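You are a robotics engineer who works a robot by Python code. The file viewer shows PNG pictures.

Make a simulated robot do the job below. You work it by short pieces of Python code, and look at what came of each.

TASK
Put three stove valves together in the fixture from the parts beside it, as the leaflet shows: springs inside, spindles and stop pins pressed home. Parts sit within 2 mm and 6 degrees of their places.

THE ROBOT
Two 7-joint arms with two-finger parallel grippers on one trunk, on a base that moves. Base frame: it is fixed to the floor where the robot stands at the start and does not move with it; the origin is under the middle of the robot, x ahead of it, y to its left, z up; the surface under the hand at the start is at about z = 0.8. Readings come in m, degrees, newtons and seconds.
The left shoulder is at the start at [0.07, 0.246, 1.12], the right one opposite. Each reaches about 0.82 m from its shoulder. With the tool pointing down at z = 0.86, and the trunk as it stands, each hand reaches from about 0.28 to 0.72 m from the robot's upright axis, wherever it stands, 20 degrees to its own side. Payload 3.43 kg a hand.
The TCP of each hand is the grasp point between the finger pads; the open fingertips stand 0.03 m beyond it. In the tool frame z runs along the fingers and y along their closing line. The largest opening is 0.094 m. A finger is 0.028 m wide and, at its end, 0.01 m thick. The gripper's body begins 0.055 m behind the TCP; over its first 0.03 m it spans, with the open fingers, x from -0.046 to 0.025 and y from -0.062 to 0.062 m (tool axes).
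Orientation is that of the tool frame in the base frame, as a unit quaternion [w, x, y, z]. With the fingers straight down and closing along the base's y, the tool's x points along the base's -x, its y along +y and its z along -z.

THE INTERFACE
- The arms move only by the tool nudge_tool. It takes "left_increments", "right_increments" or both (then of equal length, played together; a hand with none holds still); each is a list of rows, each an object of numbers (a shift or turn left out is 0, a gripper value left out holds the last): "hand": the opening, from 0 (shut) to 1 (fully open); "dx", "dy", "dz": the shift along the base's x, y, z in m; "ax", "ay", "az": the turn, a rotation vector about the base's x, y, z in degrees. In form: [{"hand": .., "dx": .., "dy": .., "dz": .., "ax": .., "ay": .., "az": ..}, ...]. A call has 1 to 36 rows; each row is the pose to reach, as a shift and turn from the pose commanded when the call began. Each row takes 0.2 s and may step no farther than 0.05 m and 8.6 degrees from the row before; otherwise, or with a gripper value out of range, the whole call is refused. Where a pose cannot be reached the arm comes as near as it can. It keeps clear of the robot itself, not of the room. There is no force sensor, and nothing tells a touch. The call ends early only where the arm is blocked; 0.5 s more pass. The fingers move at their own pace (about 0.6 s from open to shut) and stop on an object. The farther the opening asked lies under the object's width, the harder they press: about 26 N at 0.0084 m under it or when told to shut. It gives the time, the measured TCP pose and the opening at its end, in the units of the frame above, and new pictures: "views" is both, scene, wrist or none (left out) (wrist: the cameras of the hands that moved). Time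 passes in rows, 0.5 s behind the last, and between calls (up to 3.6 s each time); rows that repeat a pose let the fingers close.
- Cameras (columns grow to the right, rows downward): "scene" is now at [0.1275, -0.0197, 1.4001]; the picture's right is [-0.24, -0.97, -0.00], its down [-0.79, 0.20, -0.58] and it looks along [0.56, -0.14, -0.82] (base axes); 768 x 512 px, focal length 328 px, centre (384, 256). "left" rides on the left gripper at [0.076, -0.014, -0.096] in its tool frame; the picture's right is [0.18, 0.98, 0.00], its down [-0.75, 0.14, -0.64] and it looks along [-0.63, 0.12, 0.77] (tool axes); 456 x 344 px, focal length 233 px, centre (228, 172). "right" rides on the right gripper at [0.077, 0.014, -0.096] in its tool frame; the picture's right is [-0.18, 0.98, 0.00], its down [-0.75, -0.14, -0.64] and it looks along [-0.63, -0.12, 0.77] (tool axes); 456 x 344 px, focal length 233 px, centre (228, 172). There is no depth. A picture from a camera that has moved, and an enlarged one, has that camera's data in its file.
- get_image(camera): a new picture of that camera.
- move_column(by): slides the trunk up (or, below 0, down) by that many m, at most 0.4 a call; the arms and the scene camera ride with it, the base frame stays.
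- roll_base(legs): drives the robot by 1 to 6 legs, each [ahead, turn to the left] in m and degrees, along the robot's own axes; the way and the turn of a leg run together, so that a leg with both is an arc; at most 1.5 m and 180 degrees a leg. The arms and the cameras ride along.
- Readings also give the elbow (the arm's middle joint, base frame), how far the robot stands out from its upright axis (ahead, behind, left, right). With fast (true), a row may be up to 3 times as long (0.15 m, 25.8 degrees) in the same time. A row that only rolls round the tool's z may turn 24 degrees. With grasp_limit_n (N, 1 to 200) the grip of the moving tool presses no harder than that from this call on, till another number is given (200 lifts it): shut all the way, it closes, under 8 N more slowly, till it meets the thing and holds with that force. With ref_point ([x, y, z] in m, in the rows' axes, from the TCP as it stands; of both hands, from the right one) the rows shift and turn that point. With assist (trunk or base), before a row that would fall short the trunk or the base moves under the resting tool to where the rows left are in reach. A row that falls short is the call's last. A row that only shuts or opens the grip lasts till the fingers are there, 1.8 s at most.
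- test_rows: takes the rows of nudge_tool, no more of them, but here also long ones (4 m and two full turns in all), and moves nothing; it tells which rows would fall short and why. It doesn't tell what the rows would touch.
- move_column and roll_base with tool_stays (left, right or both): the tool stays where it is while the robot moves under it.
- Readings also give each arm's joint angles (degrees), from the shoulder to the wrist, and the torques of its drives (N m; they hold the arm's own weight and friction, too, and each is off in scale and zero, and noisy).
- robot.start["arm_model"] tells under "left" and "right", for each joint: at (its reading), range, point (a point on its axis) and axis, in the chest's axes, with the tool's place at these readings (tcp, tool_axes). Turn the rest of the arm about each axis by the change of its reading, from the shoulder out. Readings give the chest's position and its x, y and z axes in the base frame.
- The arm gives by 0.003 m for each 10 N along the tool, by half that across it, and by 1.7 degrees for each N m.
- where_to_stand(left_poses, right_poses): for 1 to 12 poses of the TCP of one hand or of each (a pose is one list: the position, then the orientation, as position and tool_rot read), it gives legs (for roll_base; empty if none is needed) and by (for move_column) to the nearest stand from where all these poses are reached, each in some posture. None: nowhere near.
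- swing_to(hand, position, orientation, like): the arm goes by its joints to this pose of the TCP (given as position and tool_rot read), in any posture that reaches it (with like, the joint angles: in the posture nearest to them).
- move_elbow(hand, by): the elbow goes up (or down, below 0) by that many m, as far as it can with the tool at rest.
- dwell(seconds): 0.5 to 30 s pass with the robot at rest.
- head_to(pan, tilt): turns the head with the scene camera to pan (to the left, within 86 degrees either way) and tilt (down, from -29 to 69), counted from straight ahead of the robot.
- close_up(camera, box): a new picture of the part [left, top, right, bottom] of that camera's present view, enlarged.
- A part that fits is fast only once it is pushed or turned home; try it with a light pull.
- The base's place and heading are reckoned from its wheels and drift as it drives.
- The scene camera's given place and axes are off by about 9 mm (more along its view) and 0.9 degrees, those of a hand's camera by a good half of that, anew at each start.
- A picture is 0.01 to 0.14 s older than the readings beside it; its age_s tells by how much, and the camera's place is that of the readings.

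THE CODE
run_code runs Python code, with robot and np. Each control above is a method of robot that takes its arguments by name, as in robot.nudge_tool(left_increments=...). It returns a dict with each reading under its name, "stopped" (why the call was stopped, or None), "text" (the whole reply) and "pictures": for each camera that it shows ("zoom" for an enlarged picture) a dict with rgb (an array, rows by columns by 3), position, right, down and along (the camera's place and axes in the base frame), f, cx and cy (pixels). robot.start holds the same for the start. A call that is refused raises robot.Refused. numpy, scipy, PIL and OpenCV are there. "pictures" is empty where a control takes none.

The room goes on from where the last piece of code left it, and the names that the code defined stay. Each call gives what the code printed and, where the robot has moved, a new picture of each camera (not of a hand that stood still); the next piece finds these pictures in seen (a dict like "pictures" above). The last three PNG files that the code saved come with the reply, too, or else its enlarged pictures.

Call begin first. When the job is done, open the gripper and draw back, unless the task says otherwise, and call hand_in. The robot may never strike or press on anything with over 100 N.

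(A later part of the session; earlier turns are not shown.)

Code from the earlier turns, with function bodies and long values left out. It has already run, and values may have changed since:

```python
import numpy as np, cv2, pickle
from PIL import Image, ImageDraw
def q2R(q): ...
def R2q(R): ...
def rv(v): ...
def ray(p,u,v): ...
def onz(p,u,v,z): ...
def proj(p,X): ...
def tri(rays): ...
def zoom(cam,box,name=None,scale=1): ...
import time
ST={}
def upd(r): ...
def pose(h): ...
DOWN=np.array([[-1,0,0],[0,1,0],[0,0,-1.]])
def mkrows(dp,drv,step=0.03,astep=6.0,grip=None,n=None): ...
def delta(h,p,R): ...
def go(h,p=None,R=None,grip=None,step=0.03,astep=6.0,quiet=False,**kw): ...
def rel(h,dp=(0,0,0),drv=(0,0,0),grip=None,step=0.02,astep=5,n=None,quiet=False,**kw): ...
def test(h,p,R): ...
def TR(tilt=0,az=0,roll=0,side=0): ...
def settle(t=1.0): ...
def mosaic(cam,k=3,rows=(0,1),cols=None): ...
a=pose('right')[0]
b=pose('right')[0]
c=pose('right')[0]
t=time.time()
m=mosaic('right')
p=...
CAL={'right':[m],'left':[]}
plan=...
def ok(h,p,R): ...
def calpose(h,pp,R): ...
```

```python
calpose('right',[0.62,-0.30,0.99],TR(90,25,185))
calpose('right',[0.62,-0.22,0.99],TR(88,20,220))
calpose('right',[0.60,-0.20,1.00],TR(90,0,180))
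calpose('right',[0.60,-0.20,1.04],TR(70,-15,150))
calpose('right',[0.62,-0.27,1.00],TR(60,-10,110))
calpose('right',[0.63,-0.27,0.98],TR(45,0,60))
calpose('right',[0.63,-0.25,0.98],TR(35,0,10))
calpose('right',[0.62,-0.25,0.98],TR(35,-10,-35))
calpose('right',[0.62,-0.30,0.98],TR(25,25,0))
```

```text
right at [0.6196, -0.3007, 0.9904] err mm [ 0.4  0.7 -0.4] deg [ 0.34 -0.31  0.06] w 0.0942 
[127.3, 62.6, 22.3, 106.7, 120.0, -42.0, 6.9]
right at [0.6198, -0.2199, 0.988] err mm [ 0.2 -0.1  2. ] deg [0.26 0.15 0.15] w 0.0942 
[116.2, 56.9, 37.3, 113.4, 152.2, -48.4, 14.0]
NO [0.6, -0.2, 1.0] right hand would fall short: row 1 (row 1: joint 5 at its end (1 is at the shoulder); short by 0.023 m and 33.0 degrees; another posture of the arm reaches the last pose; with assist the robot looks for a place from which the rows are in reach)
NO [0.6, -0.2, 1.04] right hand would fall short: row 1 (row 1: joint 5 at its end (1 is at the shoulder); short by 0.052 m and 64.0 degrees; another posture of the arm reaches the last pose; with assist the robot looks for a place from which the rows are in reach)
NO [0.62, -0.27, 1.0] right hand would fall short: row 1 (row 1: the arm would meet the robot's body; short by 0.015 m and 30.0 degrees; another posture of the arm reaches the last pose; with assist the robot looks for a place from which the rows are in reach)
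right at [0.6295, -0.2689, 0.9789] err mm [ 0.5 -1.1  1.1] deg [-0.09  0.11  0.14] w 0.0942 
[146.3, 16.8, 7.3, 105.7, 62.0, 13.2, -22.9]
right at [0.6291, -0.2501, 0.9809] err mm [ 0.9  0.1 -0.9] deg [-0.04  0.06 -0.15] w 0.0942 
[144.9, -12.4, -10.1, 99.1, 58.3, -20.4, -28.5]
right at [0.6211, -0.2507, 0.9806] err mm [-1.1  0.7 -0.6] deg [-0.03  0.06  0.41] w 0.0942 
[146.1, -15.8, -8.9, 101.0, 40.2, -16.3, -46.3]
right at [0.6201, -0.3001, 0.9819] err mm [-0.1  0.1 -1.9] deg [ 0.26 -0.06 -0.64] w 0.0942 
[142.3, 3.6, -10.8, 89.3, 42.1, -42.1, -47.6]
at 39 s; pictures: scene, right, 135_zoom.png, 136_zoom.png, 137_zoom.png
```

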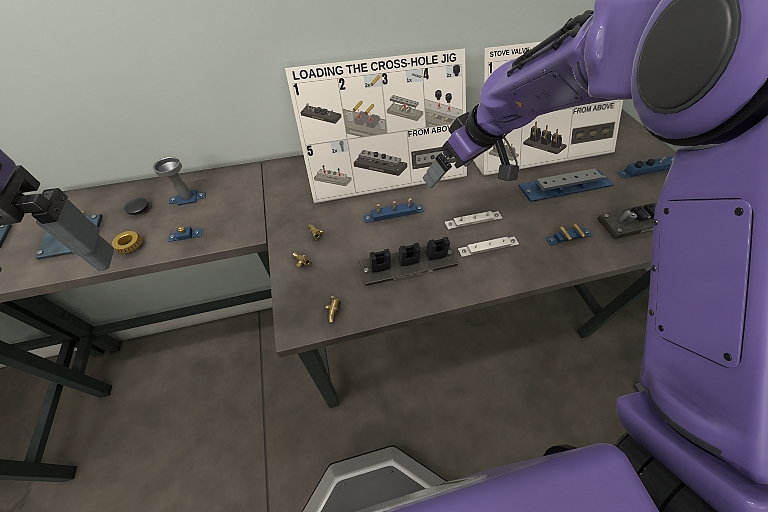

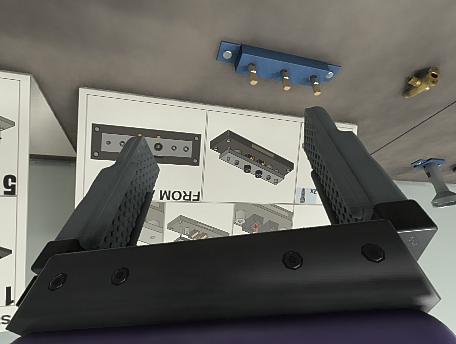

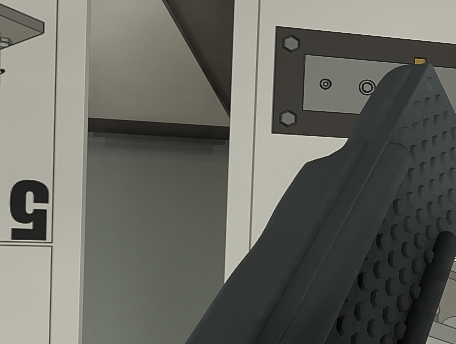

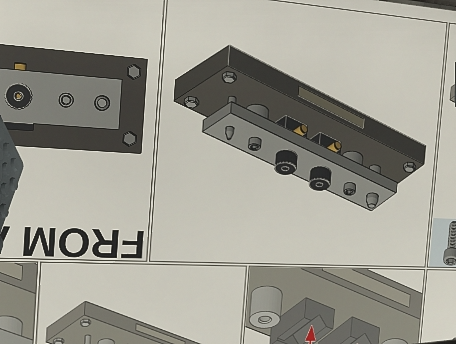

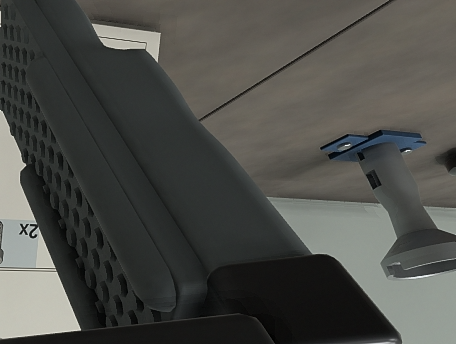

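```python
go('right',[0.42,-0.52,1.08],TR(0))
SC=[ [robot.close_up(camera='scene',box=[280+96*i,45+64*j,280+96*(i+1),45+64*(j+1)])['pictures']['zoom'] for i in range(2) for j in range(3)] ]
go('left',[0.50,0.05,1.08],TR(25,-20))
calpose('left',[0.60,-0.12,1.00],TR(30,-20,0))
calpose('left',[0.62,-0.15,0.98],TR(35,0,35))
calpose('left',[0.62,-0.15,0.98],TR(40,0,-10))
calpose('left',[0.62,-0.12,0.99],TR(45,-10,-55))
calpose('left',[0.60,-0.10,1.00],TR(55,-15,-100))
calpose('left',[0.60,-0.08,1.00],TR(68,-30,-150))
calpose('left',[0.60,-0.08,0.99],TR(78,-35,-185))
calpose('left',[0.62,-0.14,0.99],TR(90,-25,-185))
calpose('left',[0.62,-0.16,0.99],TR(85,-25,-215))
```

```text
right at [0.4195, -0.5195, 1.0787] err mm [ 0.5 -0.5  1.3] deg [-0.11  0.    0.23] w 0.0942 
left at [0.4996, 0.05, 1.0787] err mm [0.4 0.  1.3] deg [-0.36 -0.08 -0.37] w 0.0942 
left at [0.6003, -0.1193, 1.0009] err mm [-0.3 -0.7 -0.9] deg [ 0.14 -0.   -0.04] w 0.0942 
[111.9, -4.0, 68.0, 67.0, -65.6, -68.2, 71.7]
left at [0.619, -0.1516, 0.9811] err mm [ 1.   1.6 -1.1] deg [ 0.15 -0.13 -0.06] w 0.0942 
[106.6, -19.1, 64.8, 48.6, -69.6, -76.0, 58.3]
left at [0.6194, -0.1494, 0.98] err mm [ 0.6 -0.6  0. ] deg [-0.57 -0.03  0.28] w 0.0942 
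[110.8, -19.1, 58.9, 54.3, -72.1, -70.4, 107.5]
left at [0.6214, -0.1194, 0.9913] err mm [-1.4 -0.6 -1.3] deg [ 0.45  0.16 -0.18] w 0.0942 
[119.4, -10.3, 53.5, 71.8, -81.0, -54.4, 151.3]
left at [0.6006, -0.1013, 0.999] err mm [-0.6  1.3  1. ] deg [ 0.06 -0.23 -0.19] w 0.0942 
[52.3, -3.9, 127.9, 88.7, -146.5, -97.5, 172.6]
NO [0.6, -0.08, 1.0] left hand would fall short: row 1 (row 1: joint 3, 7 at its end (1 is at the shoulder); short by 0.006 m and 9.0 degrees; another posture of the arm reaches the last pose; with assist the robot looks for a place from which the rows are in reach)
NO [0.6, -0.08, 0.99] left hand would fall short: row 1 (row 1: joint 3, 7 at its end (1 is at the shoulder); short by 0.013 m and 47.0 degrees; another posture of the arm reaches the last pose; with assist the robot looks for a place from which the rows are in reach)
NO [0.62, -0.14, 0.99] left hand would fall short: row 1 (row 1: joint 5, 7 at its end (1 is at the shoulder); short by 0.03 m and 59.0 degrees; another posture of the arm reaches the last pose; with assist the robot looks for a place from which the rows are in reach)
NO [0.62, -0.16, 0.99] left hand would fall short: row 1 (row 1: the arm would meet the robot's body; short by 0.05 m and 92.0 degrees; another posture of the arm reaches the last pose; with assist the robot looks for a place from which the rows are in reach)
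at 58 s; pictures: scene, right, left, 189_zoom.png, 190_zoom.png, 191_zoom.png
```

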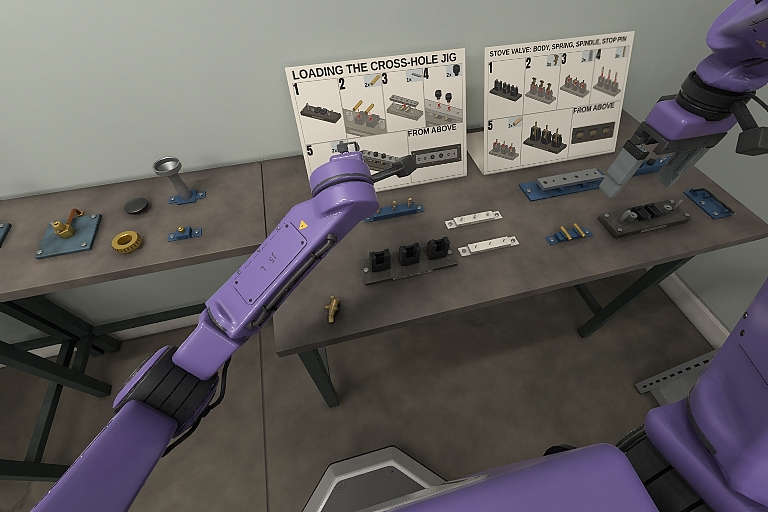

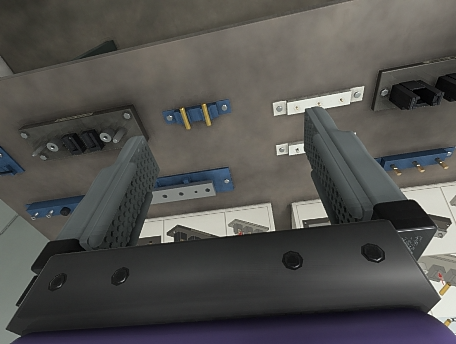

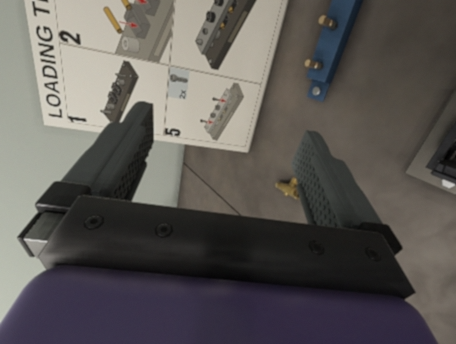

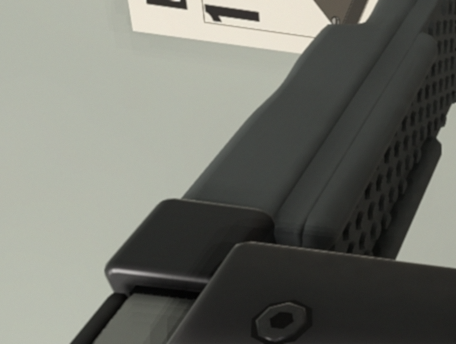

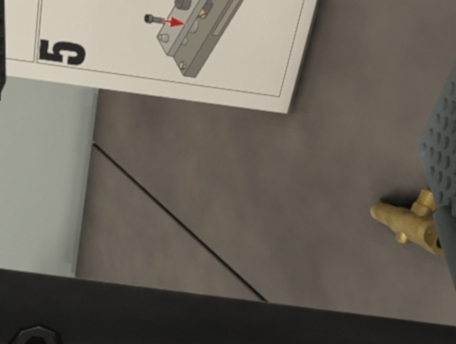

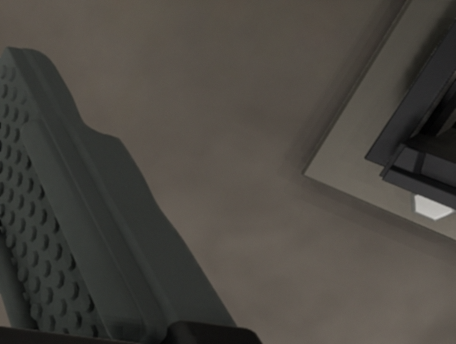

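```python
print(ST['left_elbow'])
go('left',[0.58,-0.05,1.03],TR(45,-15,-40)); print(ST['left_elbow'],ST['left_joint angles'])
go('left',[0.58,-0.05,1.03],TR(45,-15,30)); print(ST['left_elbow'],ST['left_joint angles'])
calpose('left',[0.61,-0.12,1.00],TR(50,-15,70));print(ST['left_elbow'])
calpose('left',[0.60,-0.12,1.00],TR(65,-20,120));print(ST['left_elbow'])
calpose('left',[0.60,-0.10,0.99],TR(78,-35,175));print(ST['left_elbow'])
calpose('left',[0.62,-0.14,0.99],TR(90,-25,175));print(ST['left_elbow'])
calpose('left',[0.60,-0.16,0.99],TR(85,-10,200));print(ST['left_elbow'])
```

```text
[0.309, 0.2008, 0.9579]
left at [0.5784, -0.0502, 1.0314] err mm [ 1.6  0.2 -1.4] deg [-0.34  0.34 -0.2 ] w 0.0942 
[0.3358, 0.2601, 1.0055] [63.1, 7.0, 125.2, 96.1, -117.7, -112.9, 123.4]
left at [0.5806, -0.048, 1.0291] err mm [-0.6 -2.   0.9] deg [-0.22 -0.22 -0.03] w 0.0942 
[0.3497, 0.2843, 1.0491] [73.1, 12.7, 115.2, 95.6, -110.3, -105.7, 57.6]
left at [0.6095, -0.1207, 1.0014] err mm [ 0.5  0.7 -1.4] deg [ 0.11 -0.05  0.04] w 0.0942 
[78.6, 2.2, 103.8, 79.8, -120.7, -89.6, 18.2]
[0.3568, 0.2274, 1.0671]
left at [0.5999, -0.1192, 0.9996] err mm [ 0.1 -0.8  0.4] deg [-0.21  0.33  0.09] w 0.0942 
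[86.8, 9.5, 87.0, 90.9, -136.3, -74.1, -19.1]
[0.3604, 0.2663, 1.0992]
left at [0.6003, -0.1016, 0.9897] err mm [-0.3  1.6  0.3] deg [ 3.43 -3.22 -2.92] w 0.0942 
[77.6, 20.2, 88.6, 97.3, -164.7, -52.2, -73.3]
[0.3454, 0.3204, 1.0617]
NO [0.62, -0.14, 0.99] left hand would fall short: row 1 (row 1: joint 5 at its end (1 is at the shoulder); short by 0.043 m and 16.0 degrees; another posture of the arm reaches the last pose; with assist the robot looks for a place from which the rows are in reach)
[0.3454, 0.3204, 1.0617]
left at [0.5994, -0.1607, 0.9922] err mm [ 0.6  0.7 -2.2] deg [-0.2  -0.13 -0.02] w 0.0942 
[88.2, -5.7, 73.2, 79.2, -152.1, -88.2, -68.4]
[0.3528, 0.1886, 1.1017]
at 75 s; pictures: scene, left, 233_zoom.png, 234_zoom.png, 235_zoom.png
```

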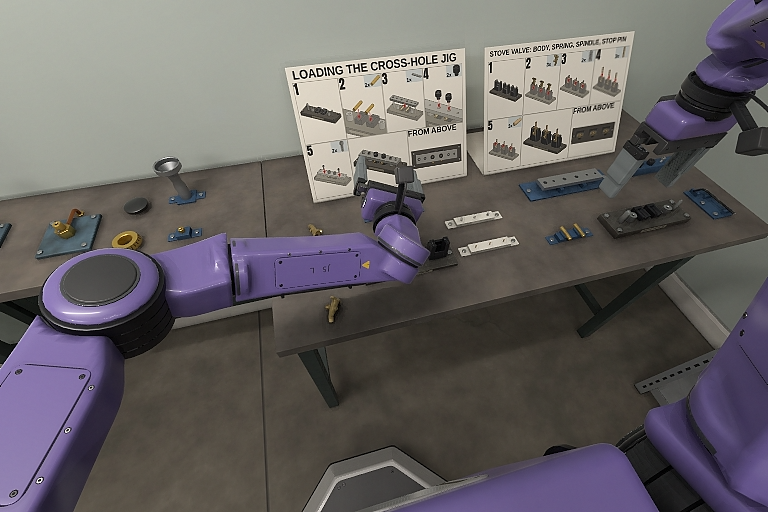

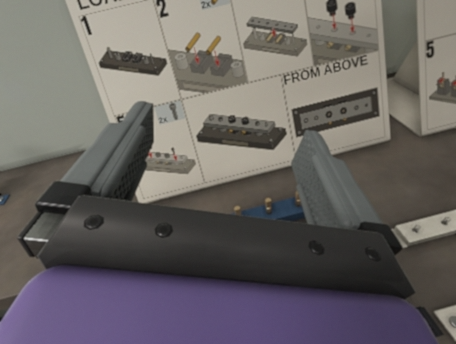

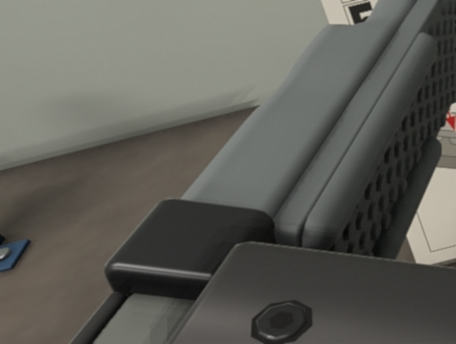

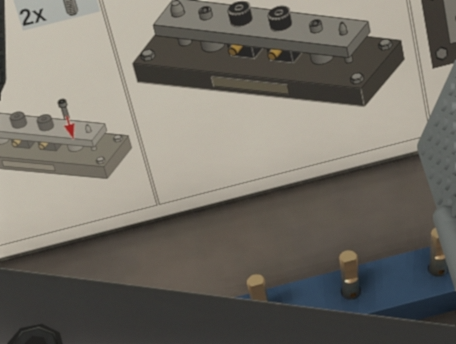

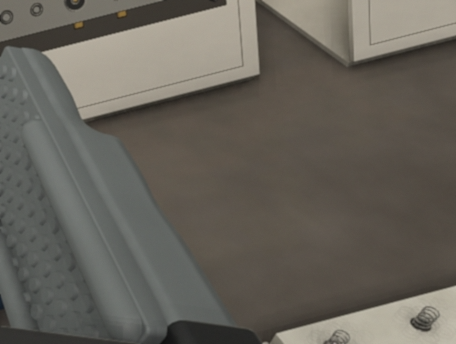

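```python
pickle.dump((CAL,SC),open('cal.pkl','wb'))
from scipy.optimize import least_squares
sift=cv2.SIFT_create(contrastThreshold=0.02, enable_precise_upscale=True) if 'enable_precise_upscale' in (cv2.SIFT_create.__doc__ or '') else cv2.SIFT_create(contrastThreshold=0.02)
print(cv2.__version__, 'enable_precise_upscale' in (cv2.SIFT_create.__doc__ or ''))
def camR(p):
    M=np.array([p['right'],p['down'],p['along']]).T
    U,_,Vt=np.linalg.svd(M); return U@Vt
views=[]
for cam,ms in (('right',CAL['right']),('left',CAL['left']),('scene',SC)):
    for m in ms:
        N=[];D=[]
        for p in m:
            g=cv2.cvtColor(p['rgb'],cv2.COLOR_RGB2GRAY)
            kp,d=sift.detectAndCompute(g,None)
            if d is None: continue
            for k,dd in zip(kp,d):
                if k.size<12:
                    N.append([(k.pt[0]+0.5-p['cx'])/p['f'],(k.pt[1]+0.5-p['cy'])/p['f'],1]);D.append(dd)
        views.append(dict(cam=cam,o=np.array(m[0]['position']),R=camR(m[0]),N=np.array(N),D=np.array(D,np.float32)))
print([len(v['N']) for v in views])
bf=cv2.BFMatcher()
M=[]
for i in range(len(views)):
    for j in range(i+1,len(views)):
        a,b=views[i],views[j]
        mm=[x for x,y in bf.knnMatch(a['D'],b['D'],k=2) if x.distance<0.7*y.distance]
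        for x in mm:
            d1=a['R']@a['N'][x.queryIdx]; d2=b['R']@b['N'][x.trainIdx]
            d1/=np.linalg.norm(d1); d2/=np.linalg.norm(d2)
            if d1@d2>0.998: continue
            X,res=tri([(a['o'],d1),(b['o'],d2)])
            if res[0]<0.012 and 0.68<X[0]<0.88 and 0.8<X[2]<1.15 and -0.42<X[1]<0.05:
                M.append((i,j,*a['N'][x.queryIdx][:2],*b['N'][x.trainIdx][:2],*X))
M=np.array(M); print(M.shape)
A=np.c_[np.ones(len(M)),M[:,7],M[:,8]]
f=least_squares(lambda c:A@c-M[:,6],[0.75,0,0],loss='soft_l1',f_scale=0.005); print(f.x,np.percentile(abs(f.fun),[50,80,95]))
print(np.bincount(M[:,0].astype(int),minlength=len(views))+np.bincount(M[:,1].astype(int),minlength=len(views)))
```

```text
4.12.0 True
[1544, 1091, 879, 746, 735, 945, 814, 812, 988, 716, 710, 1617, 1446, 1850, 1664, 1365, 1972, 1796, 2560, 2285, 2476]
(13159, 9)
[ 0.378  -0.022   0.4794] [0.0086 0.0272 0.0887]
[1346  764  868 1035  774 1138  666  921 1375 1038  887 1557 1813 1708
 1463 1251 1836 1432 1375 2162  909]
at 75 s; pictures: none, as the robot has not moved
```

```python
cams=['right','left','scene']; nv=len(views)
vi=M[:,0].astype(int); vj=M[:,1].astype(int)
N1=np.c_[M[:,2:4],np.ones(len(M))]; N2=np.c_[M[:,4:6],np.ones(len(M))]
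def unpack(x):
    he=x[:24].reshape(3,8); pl=x[24:27]; pv=x[27:].reshape(nv,6); return he,pl,pv
def vposes(x):
    he,pl,pv=unpack(x); O=[];RR=[]
    for k,v in enumerate(views):
        h=he[cams.index(v['cam'])]
        o=v['o']+v['R']@h[:3]*1e-3+pv[k,:3]*1e-3
        R=rv(pv[k,3:])@v['R']@rv(h[3:6]); O.append(o);RR.append(R)
    return np.array(O),np.array(RR)
ci=np.array([cams.index(v['cam']) for v in views])
def hit(x,O,RR,idx,N):
    he,pl,pv=unpack(x)
    h=he[ci[idx]]
    r2=(N[:,:2]**2).sum(1)
    s=1+h[:,6]*1e-2+h[:,7]*1e-2*r2
    n=np.c_[N[:,:2]*s[:,None],np.ones(len(N))]
    d=np.einsum('nij,nj->ni',RR[idx],n); o=O[idx]
    nn=np.array([1,-pl[1],-pl[2]]); c=pl[0]-pl[1]*(-0.2)-pl[2]*0.9
    t=(c-o@nn)/(d@nn)
    return o+d*t[:,None]
def resid(x,sel,sig,fs):
    he,pl,pv=unpack(x); O,RR=vposes(x)
    e=(hit(x,O,RR,vi[sel],N1[sel])-hit(x,O,RR,vj[sel],N2[sel]))[:,1:]*1000
    w=1/np.sqrt(1+(e**2).sum(1)/fs**2)
    pri=np.r_[(pv/np.array([.2,.2,.2,.06,.06,.06])).ravel(),(he/np.array([8,8,8,1,1,1,FP,FP])).ravel()]
    return np.r_[(e*w[:,None]).ravel()/sig,pri]
FP=1
x=np.zeros(27+6*nv); x[24:27]=[0.80,0,0.4]
rng=np.random.default_rng(0); sel=rng.choice(len(M),4000,replace=False)
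for fs,sig in ((10,10),(2,3),(0.5,1)):
    x=least_squares(resid,x,args=(sel,sig,fs),max_nfev=15).x
    O,RR=vposes(x); e=np.linalg.norm(hit(x,O,RR,vi,N1)-hit(x,O,RR,vj,N2),axis=1)*1000
    print(fs,np.percentile(e,[25,50,75,90]))
he,pl,pv=unpack(x); print(he);print(pl);print(pv)
```

```text
10 [ 0.569   0.8879  1.3623 19.3467]
2 [ 0.2337  0.387   0.6507 19.8714]
0.5 [ 0.1585  0.2757  0.5256 19.9265]
[[ 1.6133 -2.1157  2.4283  0.1354 -0.0475 -0.0088 -0.0138  0.1041]
 [ 0.4863  2.3968 -3.5868  0.0273 -0.3864  0.012   0.3705  0.1103]
 [ 7.8262 -8.3595  5.6569  1.007   0.6134  0.1432 -0.4867 -0.3719]]
[ 0.8165 -0.0059  0.5755]
[[ 0.0236 -0.18    0.1036 -0.0606 -0.0775 -0.1015]
 [ 0.0516 -0.0808 -0.0075 -0.0305 -0.0017 -0.0327]
 [ 0.0299  0.155   0.1104  0.0318 -0.0677  0.0789]
 [ 0.0967  0.3015  0.0596  0.0812 -0.0628  0.1305]
 [-0.1196 -0.0358 -0.0882 -0.0055  0.0738  0.0101]
 [ 0.0528 -0.2212 -0.0231 -0.0456 -0.0007 -0.1205]
 [-0.1466  0.0505 -0.2253 -0.0422  0.1199  0.0507]
 [ 0.0815 -0.0266  0.0974 -0.0089 -0.0588  0.0019]
 [-0.3114 -0.1636 -0.1037 -0.0445  0.095  -0.0895]
 [ 0.0975  0.0426 -0.1685 -0.0002  0.0747  0.0271]
 [ 0.0577  0.0256  0.0004  0.017  -0.0127 -0.0071]
 [-0.112   0.0409 -0.3053 -0.0168  0.1887  0.0388]
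 [ 0.0142 -0.006   0.2105 -0.0023 -0.1102 -0.0034]
 [ 0.158   0.0385  0.1044  0.1033 -0.0729 -0.0157]
 [-0.0538  0.1065 -0.0588 -0.0174  0.0349  0.0779]
 [ 0.2388 -0.0652  0.0894 -0.0588 -0.1094 -0.0306]
 [-0.057   0.2172  0.0303  0.0342 -0.0057  0.0318]
 [-0.0085 -0.3991  0.06   -0.0777 -0.0046 -0.1115]
 [ 0.2359  0.0396 -0.0412  0.0772 -0.042   0.0957]
 [-0.3343  0.1665  0.1556  0.0201  0.0005 -0.003 ]
 [ 0.0049 -0.0063  0.0001 -0.0023 -0.0031 -0.0017]]
at 75 s; pictures: none, as the robot has not moved
```

```python
inl=np.where(e<1.0)[0]; sel=rng.choice(inl,6000,replace=False)
def resid(x,sel,sig,fs):
    he,pl,pv=unpack(x); O,RR=vposes(x)
    e=(hit(x,O,RR,vi[sel],N1[sel])-hit(x,O,RR,vj[sel],N2[sel]))[:,1:]*1000
    w=1/np.sqrt(1+(e**2).sum(1)/fs**2)
    pri=np.r_[(pv/np.array([.2,.2,.2,.08,.08,.08])).ravel(),(he/np.array([8,8,8,1,1,1,FP,FP])).ravel()]
    return np.r_[(e*w[:,None]).ravel()/sig,pri]
for FP in (1,1e-3):
    f=least_squares(resid,x,args=(sel,0.35,0.4),max_nfev=20); x=f.x
    he,pl,pv=unpack(x); C=np.linalg.inv(f.jac.T@f.jac)
    O,RR=vposes(x); e=np.linalg.norm(hit(x,O,RR,vi,N1)-hit(x,O,RR,vj,N2),axis=1)*1000
    print(FP,f.cost,np.percentile(e,[25,50,75]));print(he);print(np.sqrt(np.diag(C))[:24].reshape(3,8));print(pl,pv.std(0))
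```

```text
1 927.6404941239072 [0.1095 0.214  0.4358]
[[  1.142   -2.1697   2.7903   0.1268   0.0958  -0.1553  -0.0401   0.0143]
 [  0.2836   2.3209  -3.3305   0.06    -0.3011  -0.1561   0.2608   0.1305]
 [  9.4059 -10.4224   9.6254   0.8815   0.5724  -0.0639  -0.0912  -0.013 ]]
[[0.1529 0.2049 0.4231 0.0363 0.0368 0.0533 0.1138 0.0598]
 [0.1233 0.1918 0.5027 0.0325 0.0385 0.0549 0.103  0.0556]
 [1.3976 1.9802 4.0543 0.1596 0.12   0.099  0.5212 0.2841]]
[ 0.8164 -0.0065  0.5763] [0.3981 0.305  0.1805 0.0639 0.092  0.0634]
0.001 930.2550085727574 [0.1092 0.2142 0.4349]
[[  1.1023  -2.1376   2.9688   0.1371   0.097   -0.1383  -0.       0.    ]
 [  0.3367   2.44    -4.2297   0.0783  -0.3145  -0.1407   0.       0.    ]
 [  9.8908 -11.1993  10.1132   0.8283   0.5388  -0.0596  -0.      -0.    ]]
[[0.1433 0.196  0.3263 0.0343 0.0361 0.0521 0.001  0.001 ]
 [0.1217 0.1829 0.3407 0.0313 0.038  0.0537 0.001  0.001 ]
 [1.1181 1.5688 1.0478 0.1368 0.108  0.0976 0.001  0.001 ]]
[ 0.8164 -0.0064  0.5764] [0.4061 0.3165 0.1802 0.0629 0.0912 0.0629]
at 75 s; pictures: none, as the robot has not moved
```

```python
HE={c:he[i][:6].copy() for i,c in enumerate(cams)}
def fix(p,cam):
    R=camR(p); h=HE[cam]; q=dict(p)
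    q['raw']=(np.array(p['position']),R)
    q['position']=np.array(p['position'])+R@h[:3]*1e-3
    R2=R@rv(h[3:6]); q['right'],q['down'],q['along']=R2.T
    q['cam']=cam
    q['poses']={hh:pose(hh) for hh in ('left','right')}
    q['widths']={hh:ST[hh+'_width'] for hh in ('left','right')}
    return q
def img(cam): return fix(robot.get_image(camera=cam)['pictures'][cam],cam)
def zm(cam,box): return fix(robot.close_up(camera=cam,box=[float(b) for b in box])['pictures']['zoom'],cam)
def look(cam,X,k=6,base=None):
    W,H=(768,512) if cam=='scene' else (456,344)
    b=base or img(cam); u,v=proj(b,X); w=W/k;h=H/k
    l=min(max(u-w/2,0),W-w); t=min(max(v-h/2,0),H-h)
    return zm(cam,[l,t,l+w,t+h])
def show(p,name,s=2,pts=None,grid=0,crop=None,gamma=1.0,lines=None):
    a=p['rgb']
    if gamma!=1: a=(255*(a/255.)**gamma).astype(np.uint8)
    x0=y0=0
    if crop: x0,y0,x1,y1=[int(c) for c in crop]; a=a[y0:y1,x0:x1]
    im=Image.fromarray(a); im=im.resize((int(im.width*s),int(im.height*s)),Image.BICUBIC); d=ImageDraw.Draw(im)
    if pts is not None:
        for X in pts:
            u,v=(proj(p,X)-[x0,y0])*s; d.line([u-5,v,u+5,v],fill=(255,0,0)); d.line([u,v-5,u,v+5],fill=(255,0,0))
    if lines is not None:
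        for L in lines:
            d.line([tuple((proj(p,X)-[x0,y0])*s) for X in L],fill=(0,255,255))
    if name: im.save(name)
    return im
def cat(ims,name,cols=None):
    cols=cols or len(ims); rows=-(-len(ims)//cols); w=max(i.width for i in ims);h=max(i.height for i in ims)
    o=Image.new('RGB',(w*cols,h*rows))
    for k,i in enumerate(ims): o.paste(i,((k%cols)*w,(k//cols)*h))
    o.save(name)
def tool2w(h,v,p=None):
    o,R=(p['poses'][h] if p else pose(h)); return o+R@np.array(v)
def grip(h,w,n=3,**kw):
    r=upd(robot.nudge_tool(**{h+'_increments':[dict(hand=float(min(1,max(0,w/0.0942))))]*n},**kw)); return ST[h+'_width']
go('left',[0.50,0.10,1.08],TR(50,-20,100)); go('left',[0.45,0.18,1.10],TR(10,0,10)); print(ST['left_joint angles'],ST['left_elbow'])
go('right',[0.50,-0.38,0.98],TR(0))
FG={}
for w in (0.06,0.03,0.01,0.0):
    print(grip('right',w)); settle(0.5)
    b=img('right')
    FG[w]=[look('right',tool2w('right',[0,s*(ST['right_width']/2),0.022]),5,b) for s in (-1,1)]
show(FG[0.0][0],'a.png',2,gamma=0.7); show(FG[0.01][0],'b.png',2,gamma=0.7)
cat([show(p,None,1.5,gamma=0.7) for p in FG[0.06]],'c.png')
```

```text
left at [0.4997, 0.0983, 1.0789] err mm [0.3 1.7 1.1] deg [-0.05  0.04 -0.29] w 0.0942 
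left at [0.4498, 0.1811, 1.1019] err mm [ 0.2 -1.1 -1.9] deg [-0.03  0.14 -0.09] w 0.0942 
[111.7, 52.8, 94.8, 113.9, -34.5, -124.2, 95.9] [0.2559, 0.4576, 1.1948]
right at [0.5011, -0.3784, 0.9791] err mm [-1.1 -1.6  0.9] deg [ 0.11  0.   -0.11] w 0.0942 
0.0601
0.03
0.0099
0.0002
at 91 s; pictures: scene, right, left, a.png, b.png, c.png
```

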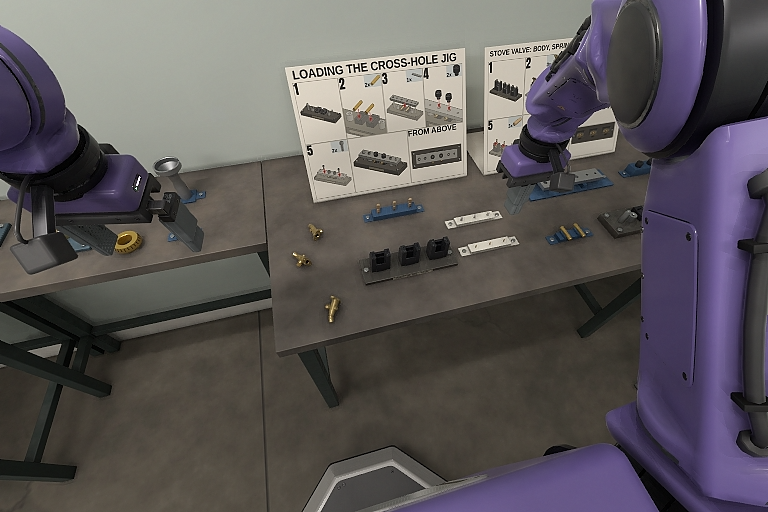

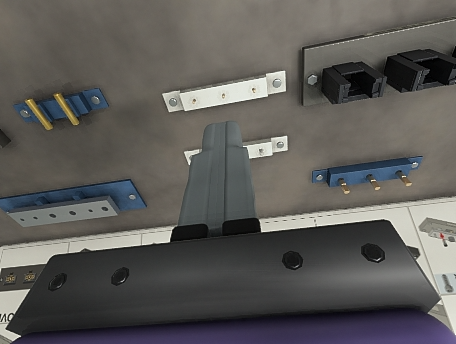

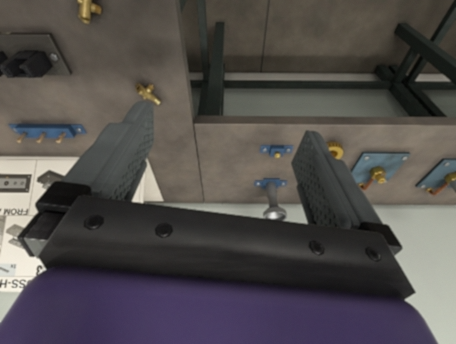

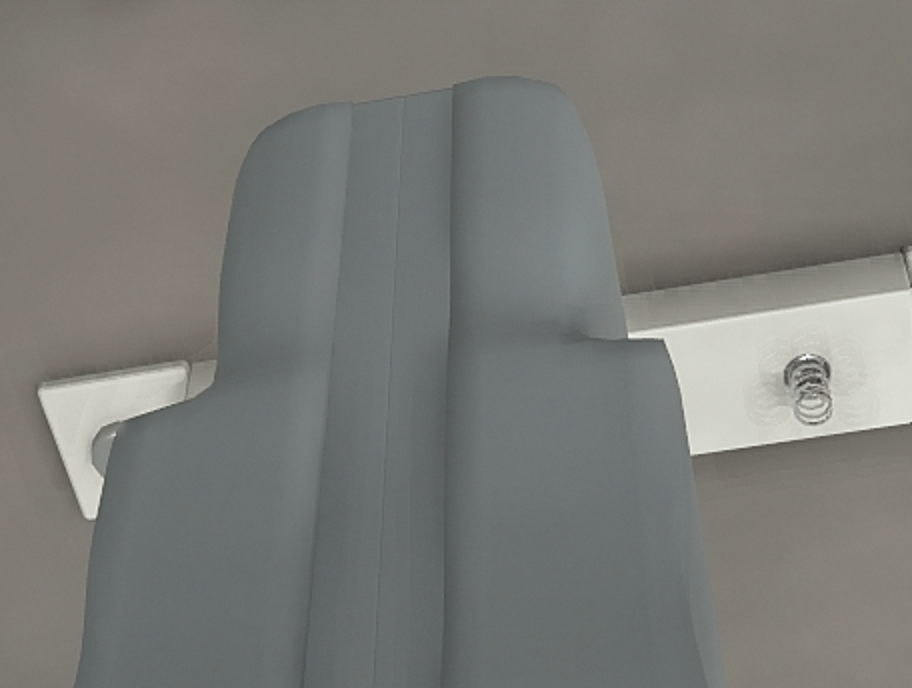

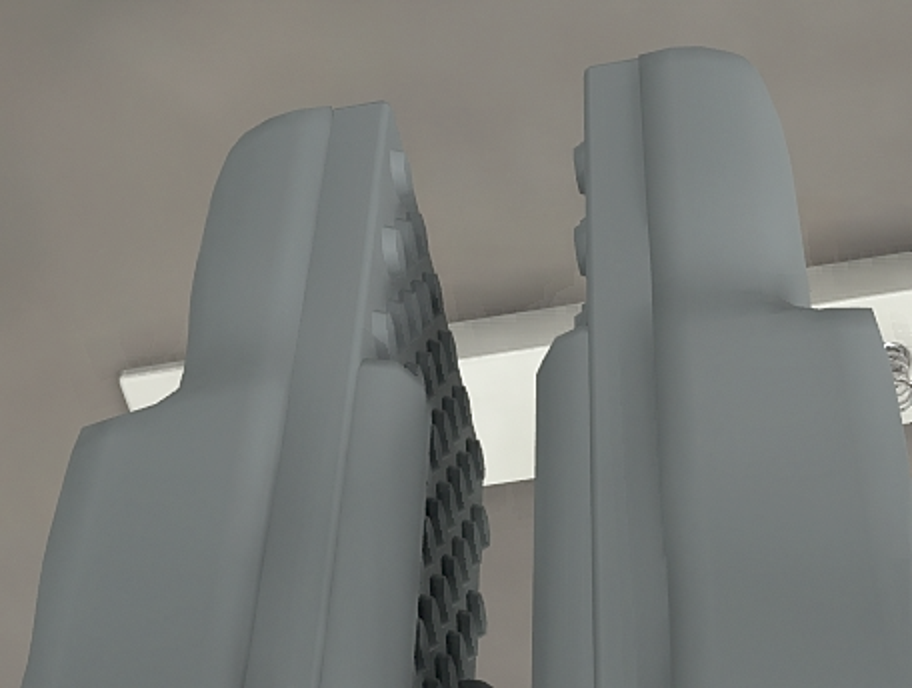

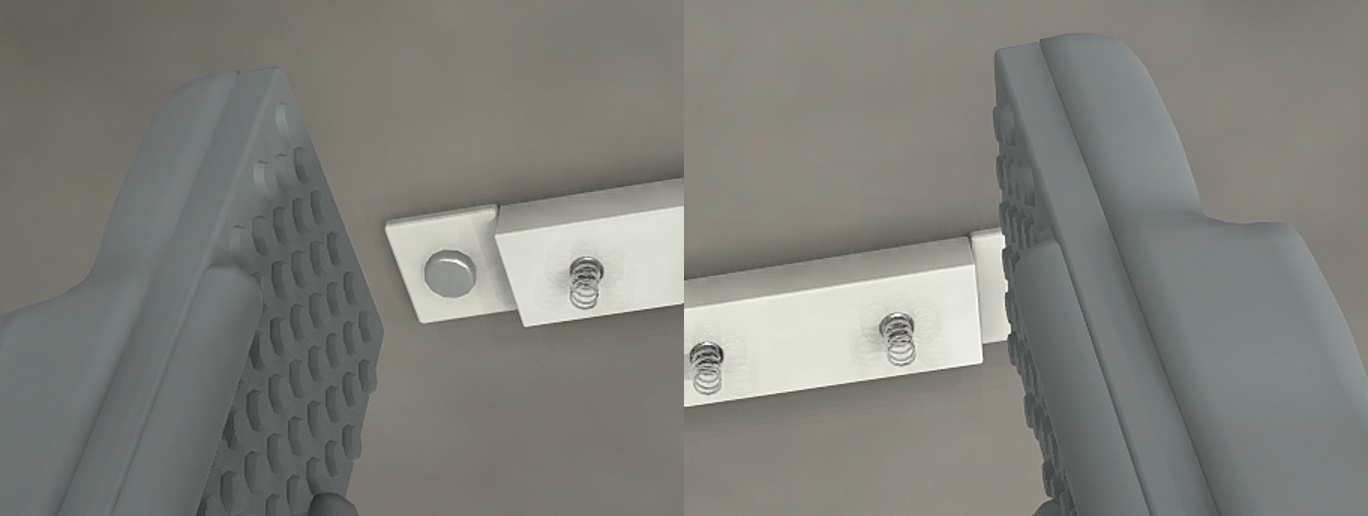

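```python
def tray(h,p,u,v,shift=(0,0,0)):
    o,d=ray(p,u,v); P,R=p['poses'][h]
    return R.T@(o-P)-np.array(shift), R.T@d
W=lambda p:p['widths']['right']
obs=[(FG[0.01][0],387/2,101/2,-1),(FG[0.06][0],278/1.5,67/1.5,-1),(FG[0.0][0],404/2,97/2,-1)]
print(tri([tray('right',p,u,v,(0,s*W(p)/2,0)) for p,u,v,s in obs]))
obs2=[(FG[0.01][0],585/2,67/2,1),(FG[0.06][1],311/1.5,49/1.5,1),(FG[0.0][0],404/2,97/2,1)]
print(tri([tray('right',p,u,v,(0,s*W(p)/2,0)) for p,u,v,s in obs2]))
print(tri([tray('right',p,u,v,(0,s*W(p)/2,0)) for p,u,v,s in obs+obs2]))
o,d=tray('right',FG[0.06][0],383/1.5,328/1.5); print(o+d*(-0.03-o[1])/d[1])
go('right',[0.50,-0.36,0.90],TR(0),grip=0.6); settle()
b=img('right'); V1=[look('right',[0.51,-0.365+dy,0.80],4,b) for dy in (-0.03,0.03)]
cat([show(p,None,1.5) for p in V1],'a.png')
```

```text
(array([ 0.0154, -0.0004,  0.0247]), [0.0005791282221963709, 0.0008037613172418169, 0.0005157008199801988])
(array([ 0.0133, -0.0004,  0.0289]), [0.0006961821644345348, 0.00088347590945682, 0.0006511157204555407])
(array([ 0.015 , -0.0004,  0.0255]), [0.0006983784434820785, 0.0007884822552687991, 0.0004929187919198869, 0.0009736199357056929, 0.0010216588982438748, 0.00043150939752457603])
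[-0.0095 -0.03    0.0247]
right at [0.5017, -0.3601, 0.8994] err mm [-1.7  0.1  0.6] deg [ 0.    0.   -0.11] w 0.0562
at 94 s; pictures: scene, right, a.png
```

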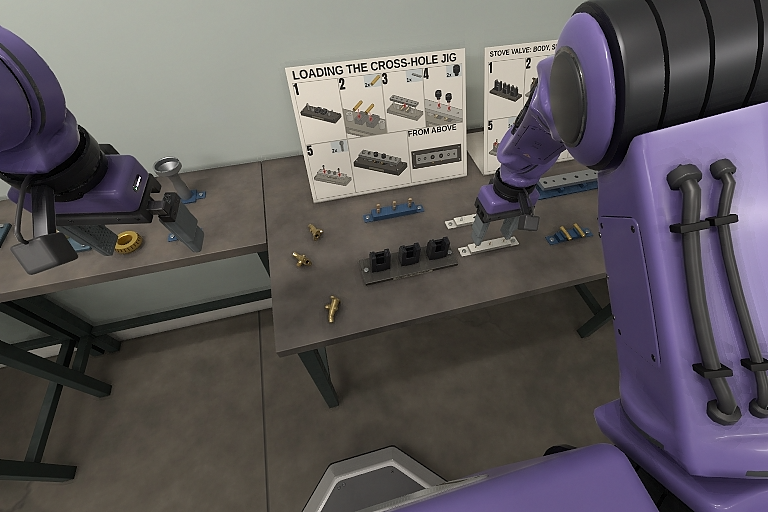

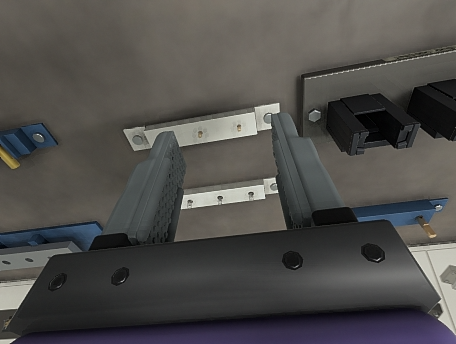

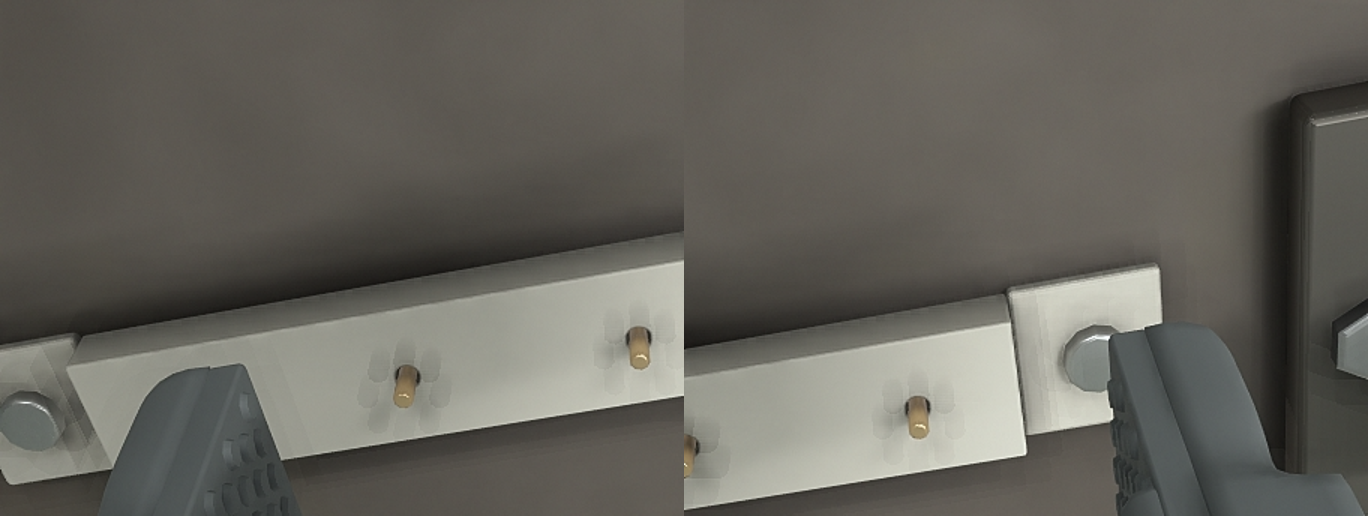

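```python
print([W(FG[w][0]) for w in FG])
for ob in (obs[:2],obs2[:2]): print(tri([tray('right',p,u,v,(0,s*W(p)/2,0)) for p,u,v,s in ob]))
grip('right',0.0942); settle(0.5)
b=img('right')
FG[0.094]=[look('right',tool2w('right',[0,s*(ST['right_width']/2),0.022]),5,b) for s in (-1,1)]
cat([show(p,None,1.5,gamma=0.7) for p in FG[0.094]+FG[0.03]],'a.png',2)
V2=[look('right',[0.51,-0.365+dy,0.80],5,b) for dy in (-0.025,0.025)]
V2f=look('right',[0.51,-0.235,0.85],5,b)
cat([show(p,None,1.5) for p in V2],'b.png')
show(V2f,'c.png',2,gamma=0.55)
```

```text
[0.0601, 0.03, 0.0099, 0.0002]
(array([ 0.0143, -0.0013,  0.0272]), [0.0006028645426404819, 0.0006028645426404846])
(array([ 0.0118, -0.0001,  0.0323]), [0.0006441019484001069, 0.0006441019484001])
at 95 s; pictures: scene, right, a.png, b.png, c.png
```

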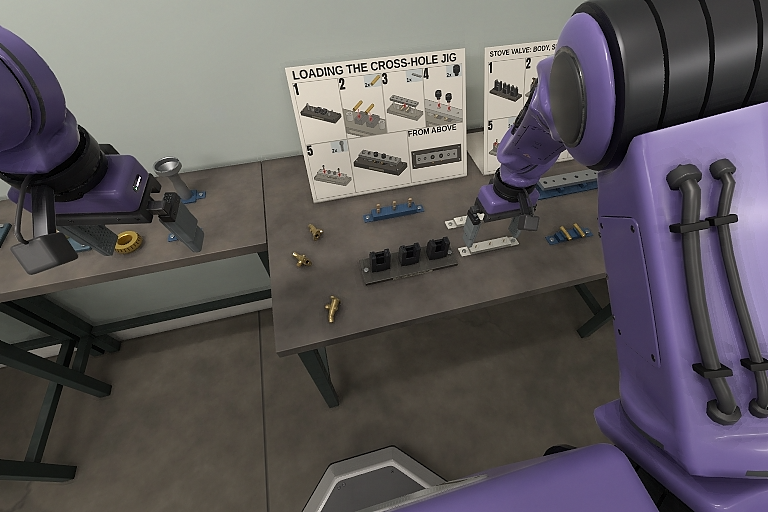

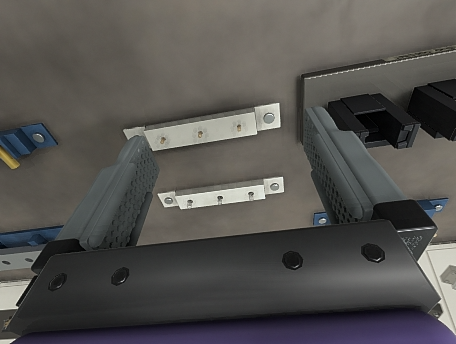

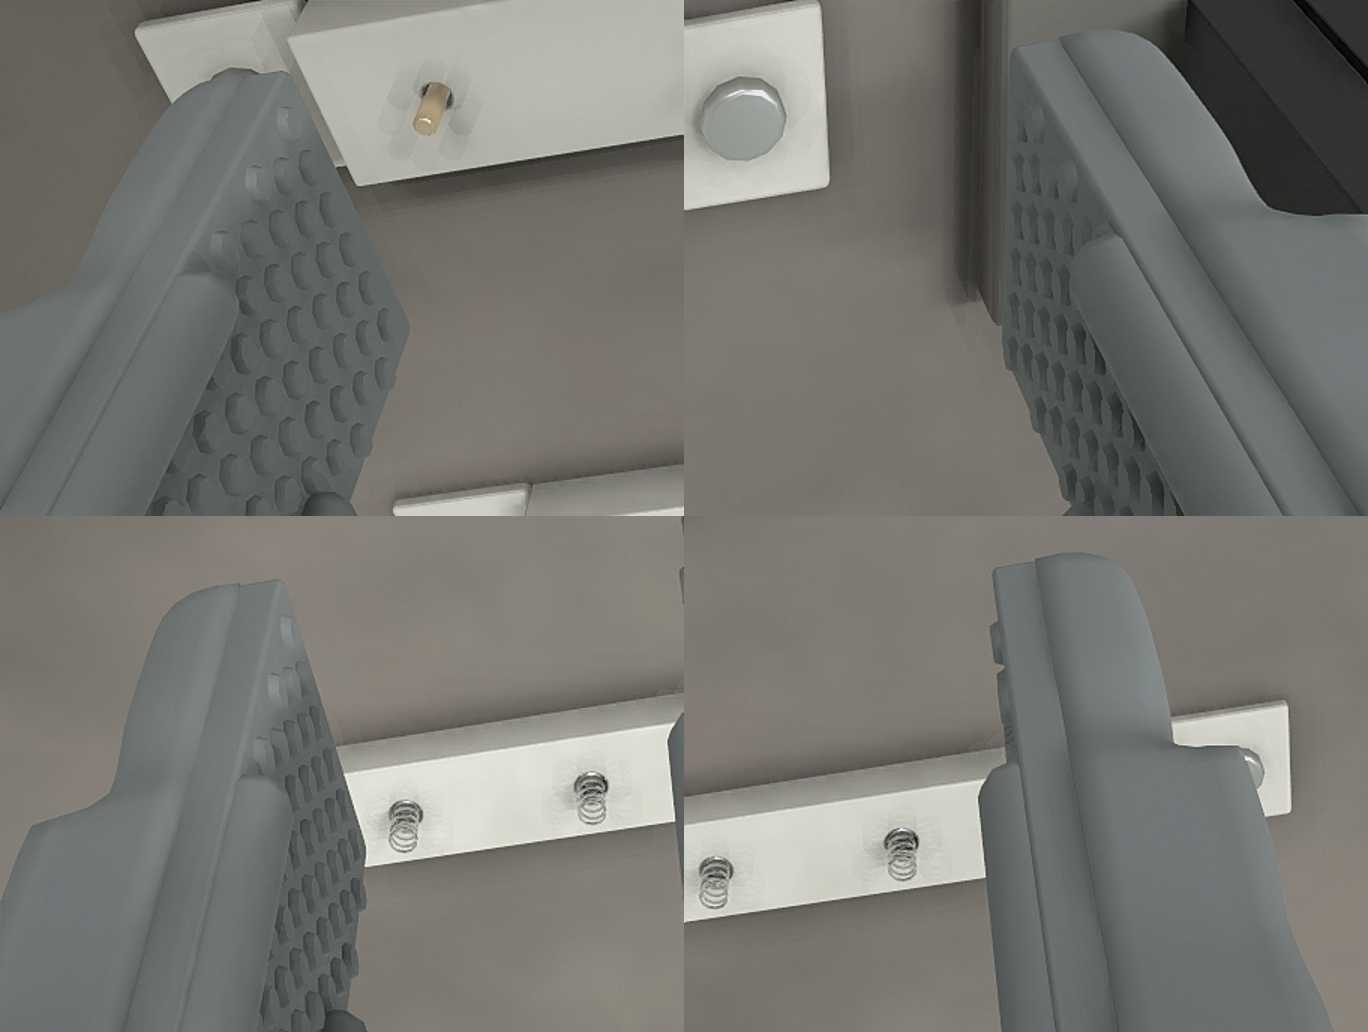

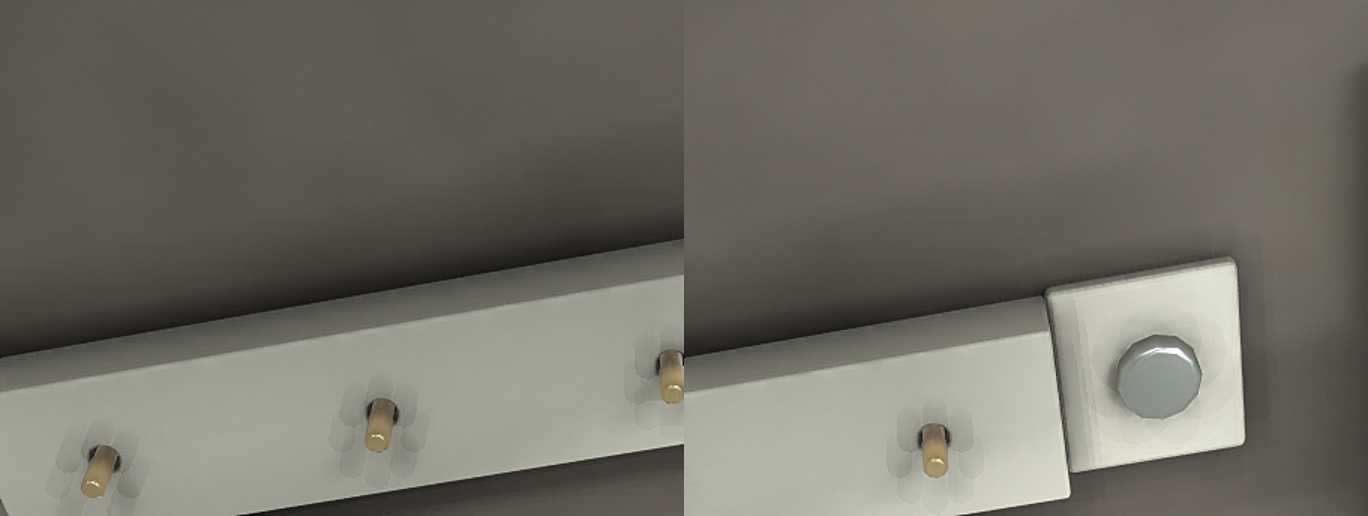

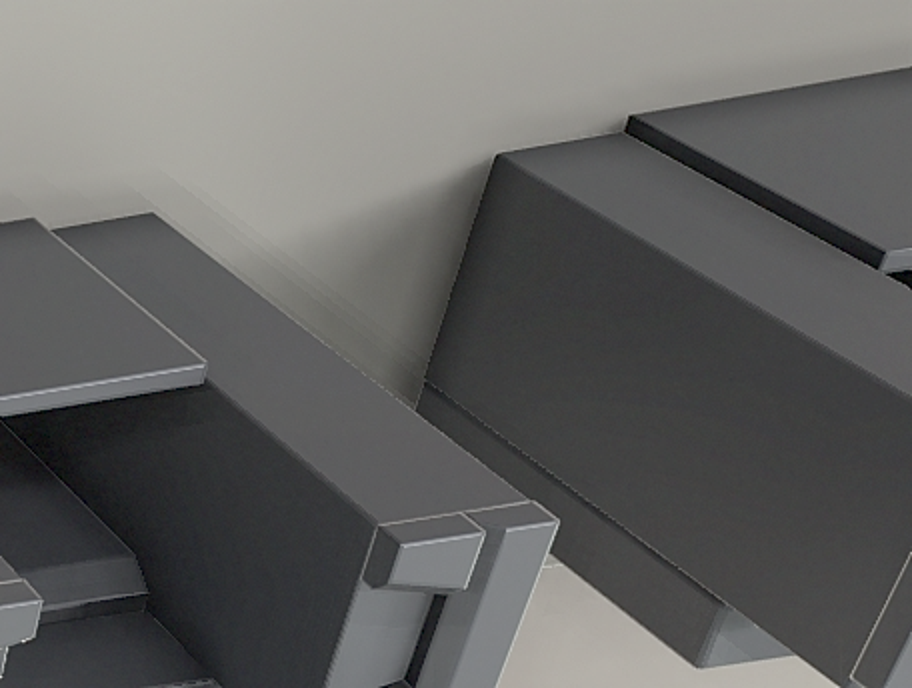

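```python
D={0.01:((FG[0.01][0],387/2,101/2),(FG[0.01][0],585/2,67/2)),
0.03:((FG[0.03][0],281/1.5,(579-516)/1.5),(FG[0.03][1],(992-684)/1.5,(569-516)/1.5)),
0.06:((FG[0.06][0],278/1.5,67/1.5),(FG[0.06][1],311/1.5,49/1.5)),
0.094:((FG[0.094][0],286/1.5,71/1.5),(FG[0.094][1],(1011-684)/1.5,48/1.5))}
for w,(a,b) in D.items():
    ww=W(a[0])/2+0.0007
    print(w,tri([tray('right',*a,(0,-ww,0)),tray('right',*b,(0,ww,0))]))
    for t,s in ((a,-1),(b,1)):
        o,d=tray('right',*t); print('   at x=.013',(o+d*(0.013-o[0])/d[0])*1000, s*ww*1000)
o,d=tray('right',FG[0.094][0],408/1.5,325/1.5); print(o+d*(-0.0478-o[1])/d[1])
```

```text
0.01 (array([ 0.0149, -0.0002,  0.0248]), [3.397500625703391e-05, 3.397500625705298e-05])
   at x=.013 [13.     -6.5206 28.4618] -5.65
   at x=.013 [13.      5.1254 28.6152] 5.65
0.03 (array([ 0.0143, -0.0011,  0.0288]), [4.417484287742649e-06, 4.417484287737348e-06])
   at x=.013 [ 13.     -17.4739  31.2743] -15.7
   at x=.013 [13.     14.5688 31.294 ] 15.7
0.06 (array([ 0.0141, -0.0012,  0.0291]), [7.519574156095628e-05, 7.51957415609458e-05])
   at x=.013 [ 13.     -32.7418  31.0992] -30.75
   at x=.013 [13.     29.7983 31.4343] 30.75
0.094 (array([ 0.0137, -0.0004,  0.0293]), [3.2900742593674825e-05, 3.290074259367631e-05])
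   at x=.013 [ 13.     -48.8067  30.8097] -47.65
   at x=.013 [13.     47.6452 30.664 ] 47.65
[-0.0127 -0.0478  0.0289]
at 95 s; pictures: none, as the robot has not moved
```

```python
for w in FG:
    for p in FG[w]:
        P,R=p['poses']['right']; o,Rc=p['raw']
        print(w,(R.T@(o-P))*1000,(R.T@Rc).ravel(),p['f'],p['cx'],p['cy'],p['age_s'])
```

```text
0.06 [ 77.072   14.0542 -96.3   ] [-0.1839 -0.7537 -0.6309  0.9829 -0.1388 -0.1206  0.0033 -0.6423  0.7664] 1166.4 476.0 249.0 0.044
0.06 [ 77.072   14.0542 -96.3   ] [-0.1839 -0.7537 -0.6309  0.9829 -0.1388 -0.1206  0.0033 -0.6423  0.7664] 1166.4 -23.5 324.5 0.044
0.03 [ 77.072   14.0542 -96.3   ] [-0.1838 -0.7539 -0.6308  0.983  -0.1388 -0.1206  0.0034 -0.6422  0.7665] 1166.4 355.5 267.0 0.053
0.03 [ 77.072   14.0542 -96.3   ] [-0.1838 -0.7539 -0.6308  0.983  -0.1388 -0.1206  0.0034 -0.6422  0.7665] 1166.4 106.5 304.5 0.053
0.01 [ 75.8712  14.4518 -96.6   ] [-0.184  -0.7535 -0.6311  0.9829 -0.139  -0.1207  0.0032 -0.6425  0.7662] 1166.4 279.0 289.0 0.029
0.01 [ 75.8712  14.4518 -96.6   ] [-0.184  -0.7535 -0.6311  0.9829 -0.139  -0.1207  0.0032 -0.6425  0.7662] 1166.4 196.5 302.0 0.029
0.0 [ 75.8712  14.4518 -96.6   ] [-0.184  -0.7537 -0.631   0.9829 -0.139  -0.1207  0.0032 -0.6424  0.7664] 1166.4 238.5 295.0 0.039
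0.0 [ 75.8712  14.4518 -96.6   ] [-0.184  -0.7537 -0.631   0.9829 -0.139  -0.1207  0.0032 -0.6424  0.7664] 1166.4 237.0 295.5 0.039
0.094 [ 76.9706  14.754  -96.5   ] [-0.1851 -0.7534 -0.631   0.9827 -0.141  -0.1199  0.0014 -0.6423  0.7664] 1166.4 614.0 229.5 0.041
0.094 [ 76.9706  14.754  -96.5   ] [-0.1851 -0.7534 -0.631   0.9827 -0.141  -0.1199  0.0014 -0.6423  0.7664] 1166.4 -165.5 348.5 0.041
at 95 s; pictures: none, as the robot has not moved
```

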